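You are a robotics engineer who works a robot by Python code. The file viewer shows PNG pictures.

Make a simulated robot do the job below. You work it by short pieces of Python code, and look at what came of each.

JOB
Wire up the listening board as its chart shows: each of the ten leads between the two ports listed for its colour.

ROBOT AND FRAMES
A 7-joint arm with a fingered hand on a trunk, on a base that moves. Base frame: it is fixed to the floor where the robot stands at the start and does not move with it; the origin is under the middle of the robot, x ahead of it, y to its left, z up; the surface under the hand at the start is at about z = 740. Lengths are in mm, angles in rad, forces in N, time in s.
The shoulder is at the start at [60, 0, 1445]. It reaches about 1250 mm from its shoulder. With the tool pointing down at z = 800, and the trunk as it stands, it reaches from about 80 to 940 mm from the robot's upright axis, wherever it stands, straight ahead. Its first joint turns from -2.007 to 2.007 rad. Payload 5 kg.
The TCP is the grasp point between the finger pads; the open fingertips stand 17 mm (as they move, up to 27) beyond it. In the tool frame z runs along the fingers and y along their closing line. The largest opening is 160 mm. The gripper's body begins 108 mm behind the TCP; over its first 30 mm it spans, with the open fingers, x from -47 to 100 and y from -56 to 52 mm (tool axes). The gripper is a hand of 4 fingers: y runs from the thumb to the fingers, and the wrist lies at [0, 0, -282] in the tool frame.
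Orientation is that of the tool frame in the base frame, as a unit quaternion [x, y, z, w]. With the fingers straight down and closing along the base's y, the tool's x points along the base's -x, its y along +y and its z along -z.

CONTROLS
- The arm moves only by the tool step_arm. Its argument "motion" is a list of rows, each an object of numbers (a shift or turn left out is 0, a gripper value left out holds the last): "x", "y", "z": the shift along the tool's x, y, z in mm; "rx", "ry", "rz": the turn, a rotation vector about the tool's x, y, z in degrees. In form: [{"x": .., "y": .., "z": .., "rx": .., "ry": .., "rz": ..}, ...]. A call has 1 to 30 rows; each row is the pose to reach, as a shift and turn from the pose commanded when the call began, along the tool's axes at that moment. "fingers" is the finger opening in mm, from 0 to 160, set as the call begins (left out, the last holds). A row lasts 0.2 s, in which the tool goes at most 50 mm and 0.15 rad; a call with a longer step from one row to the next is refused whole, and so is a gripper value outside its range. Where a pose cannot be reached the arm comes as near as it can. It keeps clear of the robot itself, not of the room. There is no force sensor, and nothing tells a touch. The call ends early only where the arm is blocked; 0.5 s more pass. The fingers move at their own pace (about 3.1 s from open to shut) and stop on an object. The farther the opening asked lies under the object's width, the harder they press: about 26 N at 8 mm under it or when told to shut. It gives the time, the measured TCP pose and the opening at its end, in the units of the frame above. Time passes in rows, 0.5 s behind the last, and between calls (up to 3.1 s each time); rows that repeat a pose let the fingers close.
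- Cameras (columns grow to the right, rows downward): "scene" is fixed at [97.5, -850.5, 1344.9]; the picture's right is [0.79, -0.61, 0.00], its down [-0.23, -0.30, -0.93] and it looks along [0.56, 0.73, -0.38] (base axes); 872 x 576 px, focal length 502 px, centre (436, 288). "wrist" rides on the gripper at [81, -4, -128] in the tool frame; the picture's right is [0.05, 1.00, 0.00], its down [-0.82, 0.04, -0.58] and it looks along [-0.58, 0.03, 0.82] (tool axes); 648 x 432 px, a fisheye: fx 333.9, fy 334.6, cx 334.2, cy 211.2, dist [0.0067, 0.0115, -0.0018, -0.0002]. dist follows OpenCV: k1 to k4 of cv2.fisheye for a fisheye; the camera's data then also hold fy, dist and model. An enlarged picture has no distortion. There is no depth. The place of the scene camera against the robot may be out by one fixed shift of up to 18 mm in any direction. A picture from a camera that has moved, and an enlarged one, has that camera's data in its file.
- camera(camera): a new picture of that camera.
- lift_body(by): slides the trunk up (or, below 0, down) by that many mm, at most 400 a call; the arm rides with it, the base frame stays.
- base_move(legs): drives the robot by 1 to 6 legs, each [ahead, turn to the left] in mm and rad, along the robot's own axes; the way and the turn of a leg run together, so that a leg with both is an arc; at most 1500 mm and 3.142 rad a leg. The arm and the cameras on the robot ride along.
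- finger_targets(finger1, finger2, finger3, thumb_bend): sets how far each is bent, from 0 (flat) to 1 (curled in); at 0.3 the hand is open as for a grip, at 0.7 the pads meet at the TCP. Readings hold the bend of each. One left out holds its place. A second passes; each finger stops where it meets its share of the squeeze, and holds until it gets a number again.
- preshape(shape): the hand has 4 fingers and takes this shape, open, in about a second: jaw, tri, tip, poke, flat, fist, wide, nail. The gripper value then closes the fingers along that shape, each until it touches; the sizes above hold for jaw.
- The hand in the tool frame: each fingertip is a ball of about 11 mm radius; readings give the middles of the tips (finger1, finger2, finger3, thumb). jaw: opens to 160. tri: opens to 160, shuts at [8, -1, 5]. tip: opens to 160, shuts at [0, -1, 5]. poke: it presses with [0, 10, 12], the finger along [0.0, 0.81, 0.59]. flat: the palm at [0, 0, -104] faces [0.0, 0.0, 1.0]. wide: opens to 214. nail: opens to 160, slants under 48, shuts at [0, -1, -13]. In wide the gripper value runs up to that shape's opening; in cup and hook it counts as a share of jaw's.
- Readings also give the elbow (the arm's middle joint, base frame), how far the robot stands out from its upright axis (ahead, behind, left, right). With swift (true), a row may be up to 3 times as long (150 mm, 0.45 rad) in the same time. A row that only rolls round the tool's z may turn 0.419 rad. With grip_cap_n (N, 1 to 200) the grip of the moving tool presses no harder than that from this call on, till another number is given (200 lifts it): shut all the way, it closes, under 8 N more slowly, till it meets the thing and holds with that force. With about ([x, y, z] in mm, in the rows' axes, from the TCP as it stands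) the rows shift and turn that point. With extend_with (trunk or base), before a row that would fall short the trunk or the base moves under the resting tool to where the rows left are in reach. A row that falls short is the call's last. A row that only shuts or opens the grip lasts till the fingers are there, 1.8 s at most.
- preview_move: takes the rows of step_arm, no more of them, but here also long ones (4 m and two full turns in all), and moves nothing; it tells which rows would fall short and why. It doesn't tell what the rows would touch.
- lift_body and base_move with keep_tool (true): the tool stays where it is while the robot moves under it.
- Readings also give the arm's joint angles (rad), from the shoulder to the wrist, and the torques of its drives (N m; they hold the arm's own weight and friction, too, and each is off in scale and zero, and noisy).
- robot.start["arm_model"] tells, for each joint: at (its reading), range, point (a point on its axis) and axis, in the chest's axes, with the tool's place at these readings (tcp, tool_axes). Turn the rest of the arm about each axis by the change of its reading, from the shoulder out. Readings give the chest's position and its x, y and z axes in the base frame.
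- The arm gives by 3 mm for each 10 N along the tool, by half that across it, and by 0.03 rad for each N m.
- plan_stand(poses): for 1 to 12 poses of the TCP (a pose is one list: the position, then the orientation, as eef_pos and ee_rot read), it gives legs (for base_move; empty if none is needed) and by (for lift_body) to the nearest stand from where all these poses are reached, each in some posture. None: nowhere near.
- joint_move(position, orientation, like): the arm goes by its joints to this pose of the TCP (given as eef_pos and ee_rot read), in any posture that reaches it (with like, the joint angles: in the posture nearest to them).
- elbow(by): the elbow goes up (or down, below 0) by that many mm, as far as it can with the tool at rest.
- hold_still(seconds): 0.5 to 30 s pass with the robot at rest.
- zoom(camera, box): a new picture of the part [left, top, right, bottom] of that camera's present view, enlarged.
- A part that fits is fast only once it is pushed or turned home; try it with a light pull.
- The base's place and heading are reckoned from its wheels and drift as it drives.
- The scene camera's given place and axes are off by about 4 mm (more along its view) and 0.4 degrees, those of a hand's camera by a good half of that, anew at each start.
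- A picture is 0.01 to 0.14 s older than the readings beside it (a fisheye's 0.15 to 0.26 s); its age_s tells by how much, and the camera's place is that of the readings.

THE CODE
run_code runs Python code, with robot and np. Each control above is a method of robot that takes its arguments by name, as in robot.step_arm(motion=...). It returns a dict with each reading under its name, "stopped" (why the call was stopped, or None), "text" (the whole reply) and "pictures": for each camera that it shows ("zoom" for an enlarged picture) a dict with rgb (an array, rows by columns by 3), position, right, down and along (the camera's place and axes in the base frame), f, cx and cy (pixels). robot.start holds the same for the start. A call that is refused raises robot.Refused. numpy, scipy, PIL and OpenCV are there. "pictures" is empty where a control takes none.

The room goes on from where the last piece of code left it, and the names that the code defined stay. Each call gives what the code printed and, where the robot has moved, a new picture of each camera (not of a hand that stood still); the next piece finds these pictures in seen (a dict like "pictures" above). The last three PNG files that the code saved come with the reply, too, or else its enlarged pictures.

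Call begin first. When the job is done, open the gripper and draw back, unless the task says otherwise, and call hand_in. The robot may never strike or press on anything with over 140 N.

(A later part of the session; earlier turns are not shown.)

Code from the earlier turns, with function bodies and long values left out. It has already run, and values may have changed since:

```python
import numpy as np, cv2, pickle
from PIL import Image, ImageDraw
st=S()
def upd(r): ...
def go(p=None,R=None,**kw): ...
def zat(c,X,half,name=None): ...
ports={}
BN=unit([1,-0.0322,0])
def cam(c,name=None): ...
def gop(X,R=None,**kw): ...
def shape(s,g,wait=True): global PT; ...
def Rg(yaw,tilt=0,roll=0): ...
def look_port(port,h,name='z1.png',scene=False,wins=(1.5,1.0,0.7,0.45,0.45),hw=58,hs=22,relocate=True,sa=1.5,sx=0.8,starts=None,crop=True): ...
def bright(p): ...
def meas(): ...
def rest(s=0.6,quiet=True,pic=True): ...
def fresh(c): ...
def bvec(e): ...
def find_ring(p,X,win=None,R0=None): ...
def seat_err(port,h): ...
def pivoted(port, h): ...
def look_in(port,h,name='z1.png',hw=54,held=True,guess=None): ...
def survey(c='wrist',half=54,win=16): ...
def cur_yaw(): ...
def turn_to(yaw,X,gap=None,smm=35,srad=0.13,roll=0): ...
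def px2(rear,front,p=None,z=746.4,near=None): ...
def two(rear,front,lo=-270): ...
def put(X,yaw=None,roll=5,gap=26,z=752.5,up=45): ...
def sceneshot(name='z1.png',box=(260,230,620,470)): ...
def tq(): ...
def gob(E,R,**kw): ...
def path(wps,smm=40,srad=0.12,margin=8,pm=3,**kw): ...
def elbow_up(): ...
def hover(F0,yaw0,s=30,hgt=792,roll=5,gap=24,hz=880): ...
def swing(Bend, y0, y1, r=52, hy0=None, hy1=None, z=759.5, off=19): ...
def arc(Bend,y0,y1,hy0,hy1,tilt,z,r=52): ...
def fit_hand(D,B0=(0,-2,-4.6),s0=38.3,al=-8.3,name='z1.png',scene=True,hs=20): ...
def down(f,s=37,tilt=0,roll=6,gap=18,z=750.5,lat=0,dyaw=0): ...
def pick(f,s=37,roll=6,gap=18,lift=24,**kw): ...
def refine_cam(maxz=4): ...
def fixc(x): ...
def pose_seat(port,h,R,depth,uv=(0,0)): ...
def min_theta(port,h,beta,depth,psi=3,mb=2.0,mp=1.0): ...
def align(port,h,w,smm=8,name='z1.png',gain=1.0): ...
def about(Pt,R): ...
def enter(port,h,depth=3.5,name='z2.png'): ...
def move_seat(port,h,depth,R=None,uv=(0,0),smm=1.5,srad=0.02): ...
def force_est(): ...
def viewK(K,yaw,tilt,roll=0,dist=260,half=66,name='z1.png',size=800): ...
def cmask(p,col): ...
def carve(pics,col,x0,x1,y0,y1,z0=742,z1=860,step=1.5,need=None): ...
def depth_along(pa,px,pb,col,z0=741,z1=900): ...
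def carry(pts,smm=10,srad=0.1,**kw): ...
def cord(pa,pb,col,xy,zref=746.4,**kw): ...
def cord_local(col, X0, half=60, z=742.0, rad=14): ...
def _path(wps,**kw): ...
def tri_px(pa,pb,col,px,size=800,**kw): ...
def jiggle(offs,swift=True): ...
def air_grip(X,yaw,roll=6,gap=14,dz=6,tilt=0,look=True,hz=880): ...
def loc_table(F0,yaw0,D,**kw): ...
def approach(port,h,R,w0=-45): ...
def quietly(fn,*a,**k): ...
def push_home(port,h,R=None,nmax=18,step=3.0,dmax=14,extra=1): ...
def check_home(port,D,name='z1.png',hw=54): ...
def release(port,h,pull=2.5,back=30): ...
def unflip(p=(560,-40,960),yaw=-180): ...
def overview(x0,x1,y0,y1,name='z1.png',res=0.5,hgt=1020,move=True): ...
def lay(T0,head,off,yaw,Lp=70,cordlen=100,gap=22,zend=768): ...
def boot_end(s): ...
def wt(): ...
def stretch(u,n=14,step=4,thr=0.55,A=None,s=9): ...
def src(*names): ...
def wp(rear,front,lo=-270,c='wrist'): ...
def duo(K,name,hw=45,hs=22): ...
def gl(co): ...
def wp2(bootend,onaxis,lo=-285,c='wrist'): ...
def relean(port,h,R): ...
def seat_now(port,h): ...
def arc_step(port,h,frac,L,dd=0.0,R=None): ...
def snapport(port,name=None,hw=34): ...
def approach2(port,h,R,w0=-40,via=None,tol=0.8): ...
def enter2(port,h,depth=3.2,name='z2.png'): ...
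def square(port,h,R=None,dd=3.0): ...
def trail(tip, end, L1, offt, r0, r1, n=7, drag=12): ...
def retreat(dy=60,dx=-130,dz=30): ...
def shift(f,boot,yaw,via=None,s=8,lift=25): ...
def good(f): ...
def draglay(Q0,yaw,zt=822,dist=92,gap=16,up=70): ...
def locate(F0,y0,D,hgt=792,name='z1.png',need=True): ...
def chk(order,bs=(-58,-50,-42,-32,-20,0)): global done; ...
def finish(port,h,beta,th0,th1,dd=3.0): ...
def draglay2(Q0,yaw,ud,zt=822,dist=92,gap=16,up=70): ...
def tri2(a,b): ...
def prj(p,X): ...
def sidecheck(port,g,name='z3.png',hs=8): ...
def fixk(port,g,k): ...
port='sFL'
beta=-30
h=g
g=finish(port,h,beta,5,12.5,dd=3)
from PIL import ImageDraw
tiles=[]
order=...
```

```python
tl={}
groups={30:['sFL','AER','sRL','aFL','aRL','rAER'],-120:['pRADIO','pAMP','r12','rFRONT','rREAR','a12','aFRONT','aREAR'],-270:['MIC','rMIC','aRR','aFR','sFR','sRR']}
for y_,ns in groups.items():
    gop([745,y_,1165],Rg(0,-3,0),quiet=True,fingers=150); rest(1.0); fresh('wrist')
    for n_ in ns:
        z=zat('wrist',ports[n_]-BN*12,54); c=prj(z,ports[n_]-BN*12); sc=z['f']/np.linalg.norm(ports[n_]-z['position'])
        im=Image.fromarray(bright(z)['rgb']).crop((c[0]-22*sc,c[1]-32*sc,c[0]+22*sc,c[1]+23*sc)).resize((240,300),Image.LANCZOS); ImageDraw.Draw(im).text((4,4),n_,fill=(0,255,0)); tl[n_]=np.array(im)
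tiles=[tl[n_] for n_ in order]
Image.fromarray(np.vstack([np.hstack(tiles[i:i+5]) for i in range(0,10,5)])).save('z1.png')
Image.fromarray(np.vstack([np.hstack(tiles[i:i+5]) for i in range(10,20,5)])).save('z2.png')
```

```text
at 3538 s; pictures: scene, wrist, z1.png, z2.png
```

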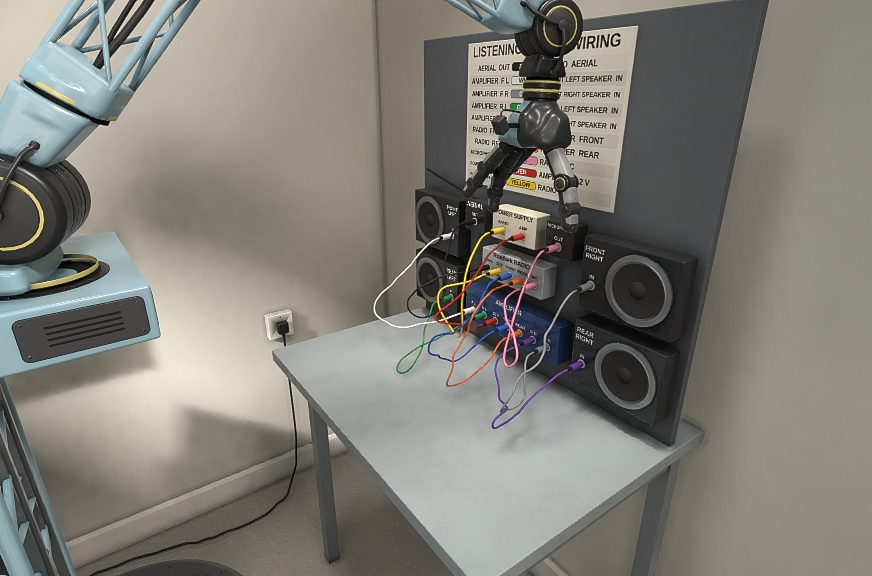

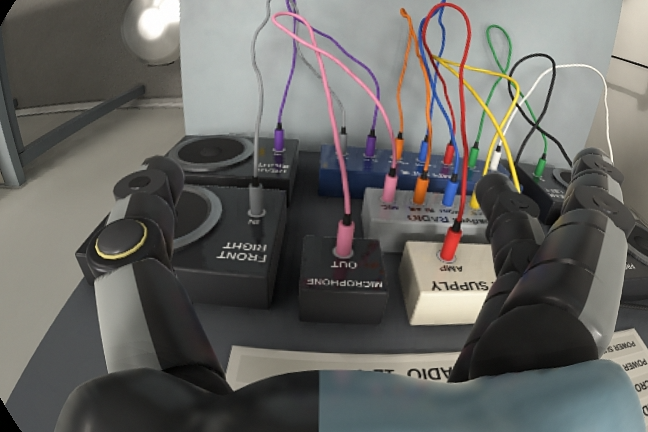

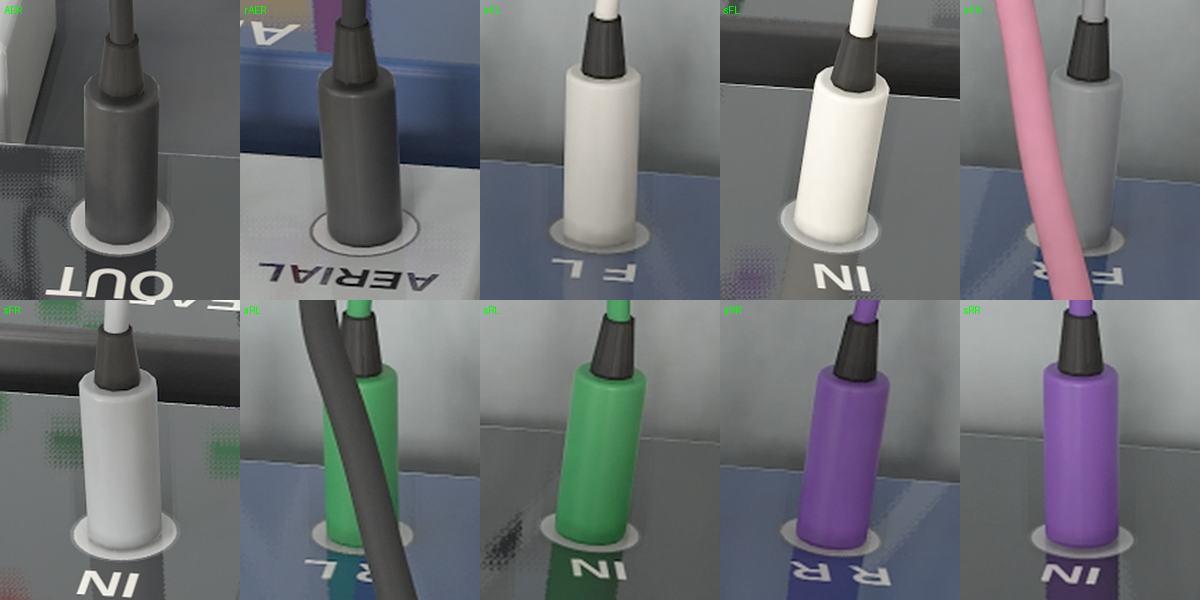

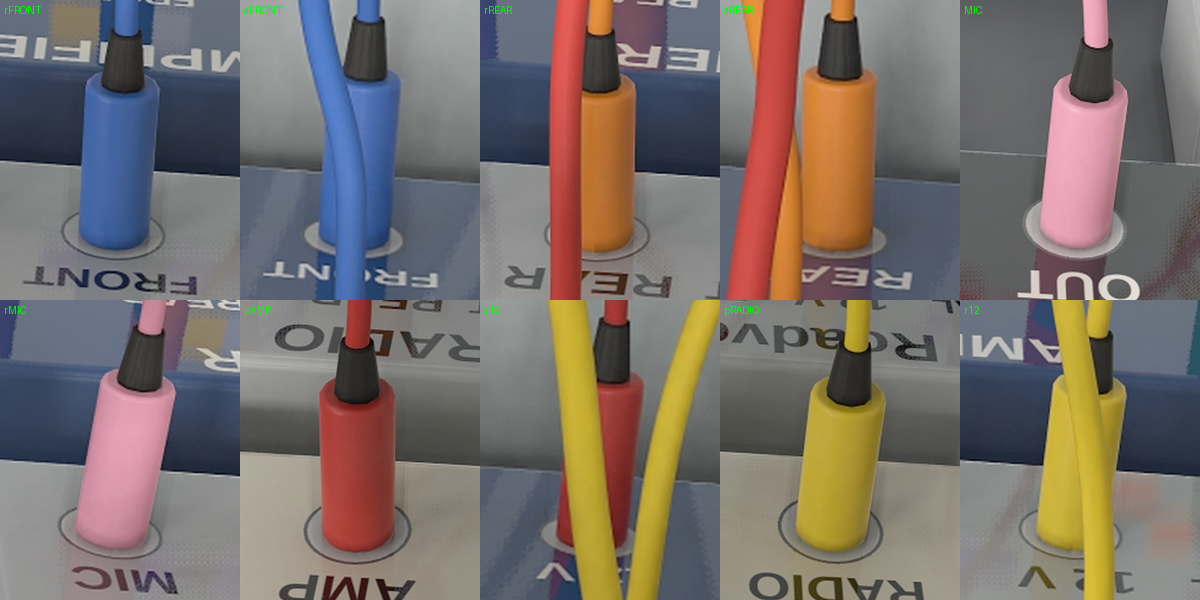

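```python
gop([620,-150,1200],Rg(0,0,0),quiet=True)
shape('jaw',None)
gop([500,0,1200],Rg(0,0,0),quiet=True,fingers=160)
r=robot.hold_still(seconds=5); upd(r); print(st.last['finger_gap'],st.p)
sceneshot('z1.png',[350,170,720,450])
```

```text
159.8 [ 500.     0.3 1205. ]
at 3547 s; pictures: scene, wrist, z1.png
```

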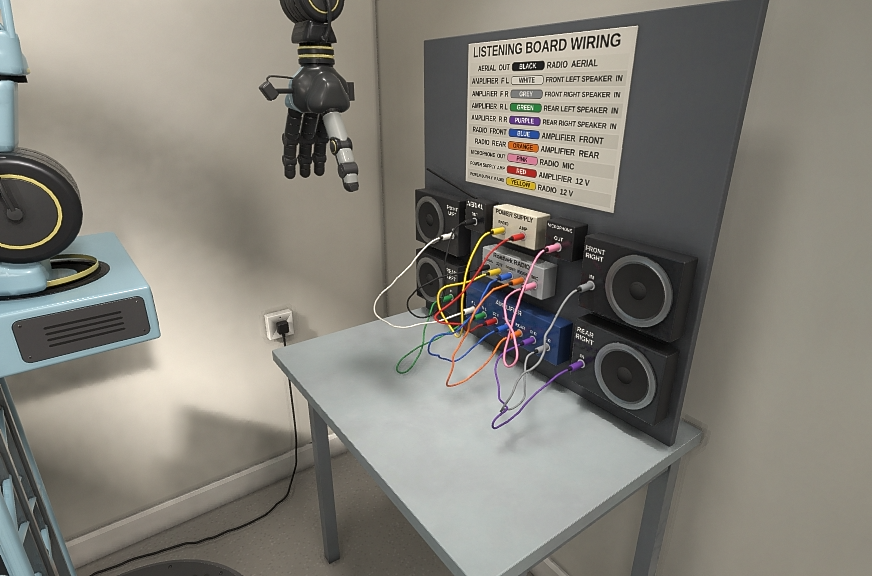

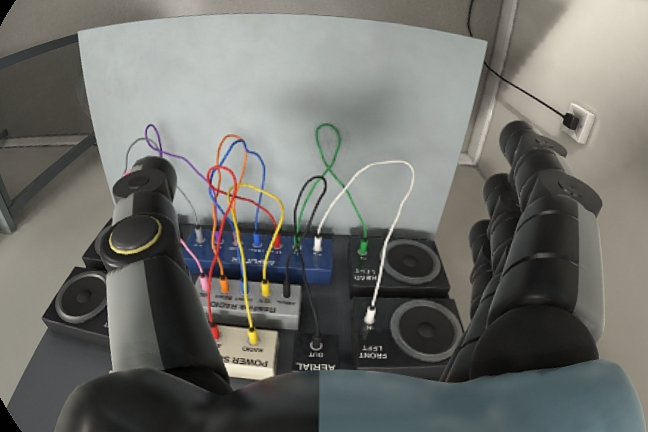

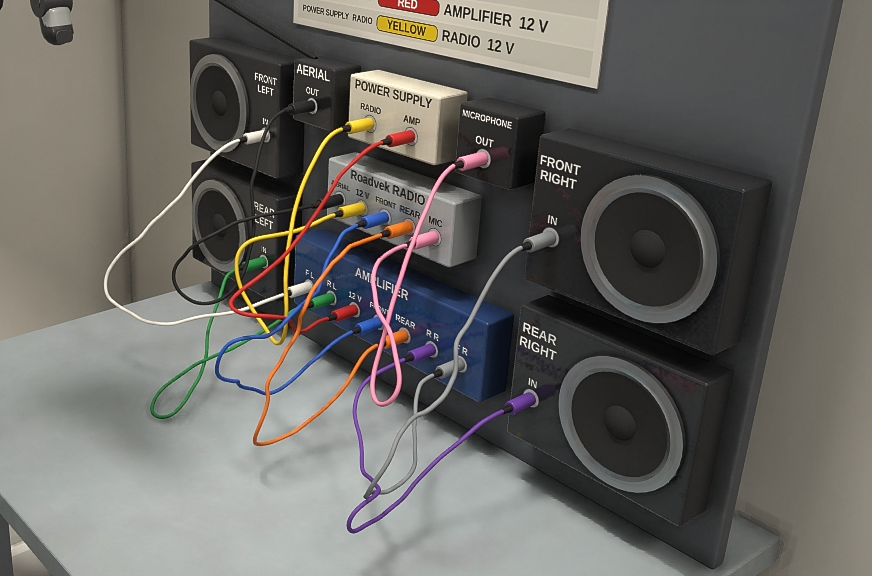

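Request:
hand_in()

```text
Handed in.
```

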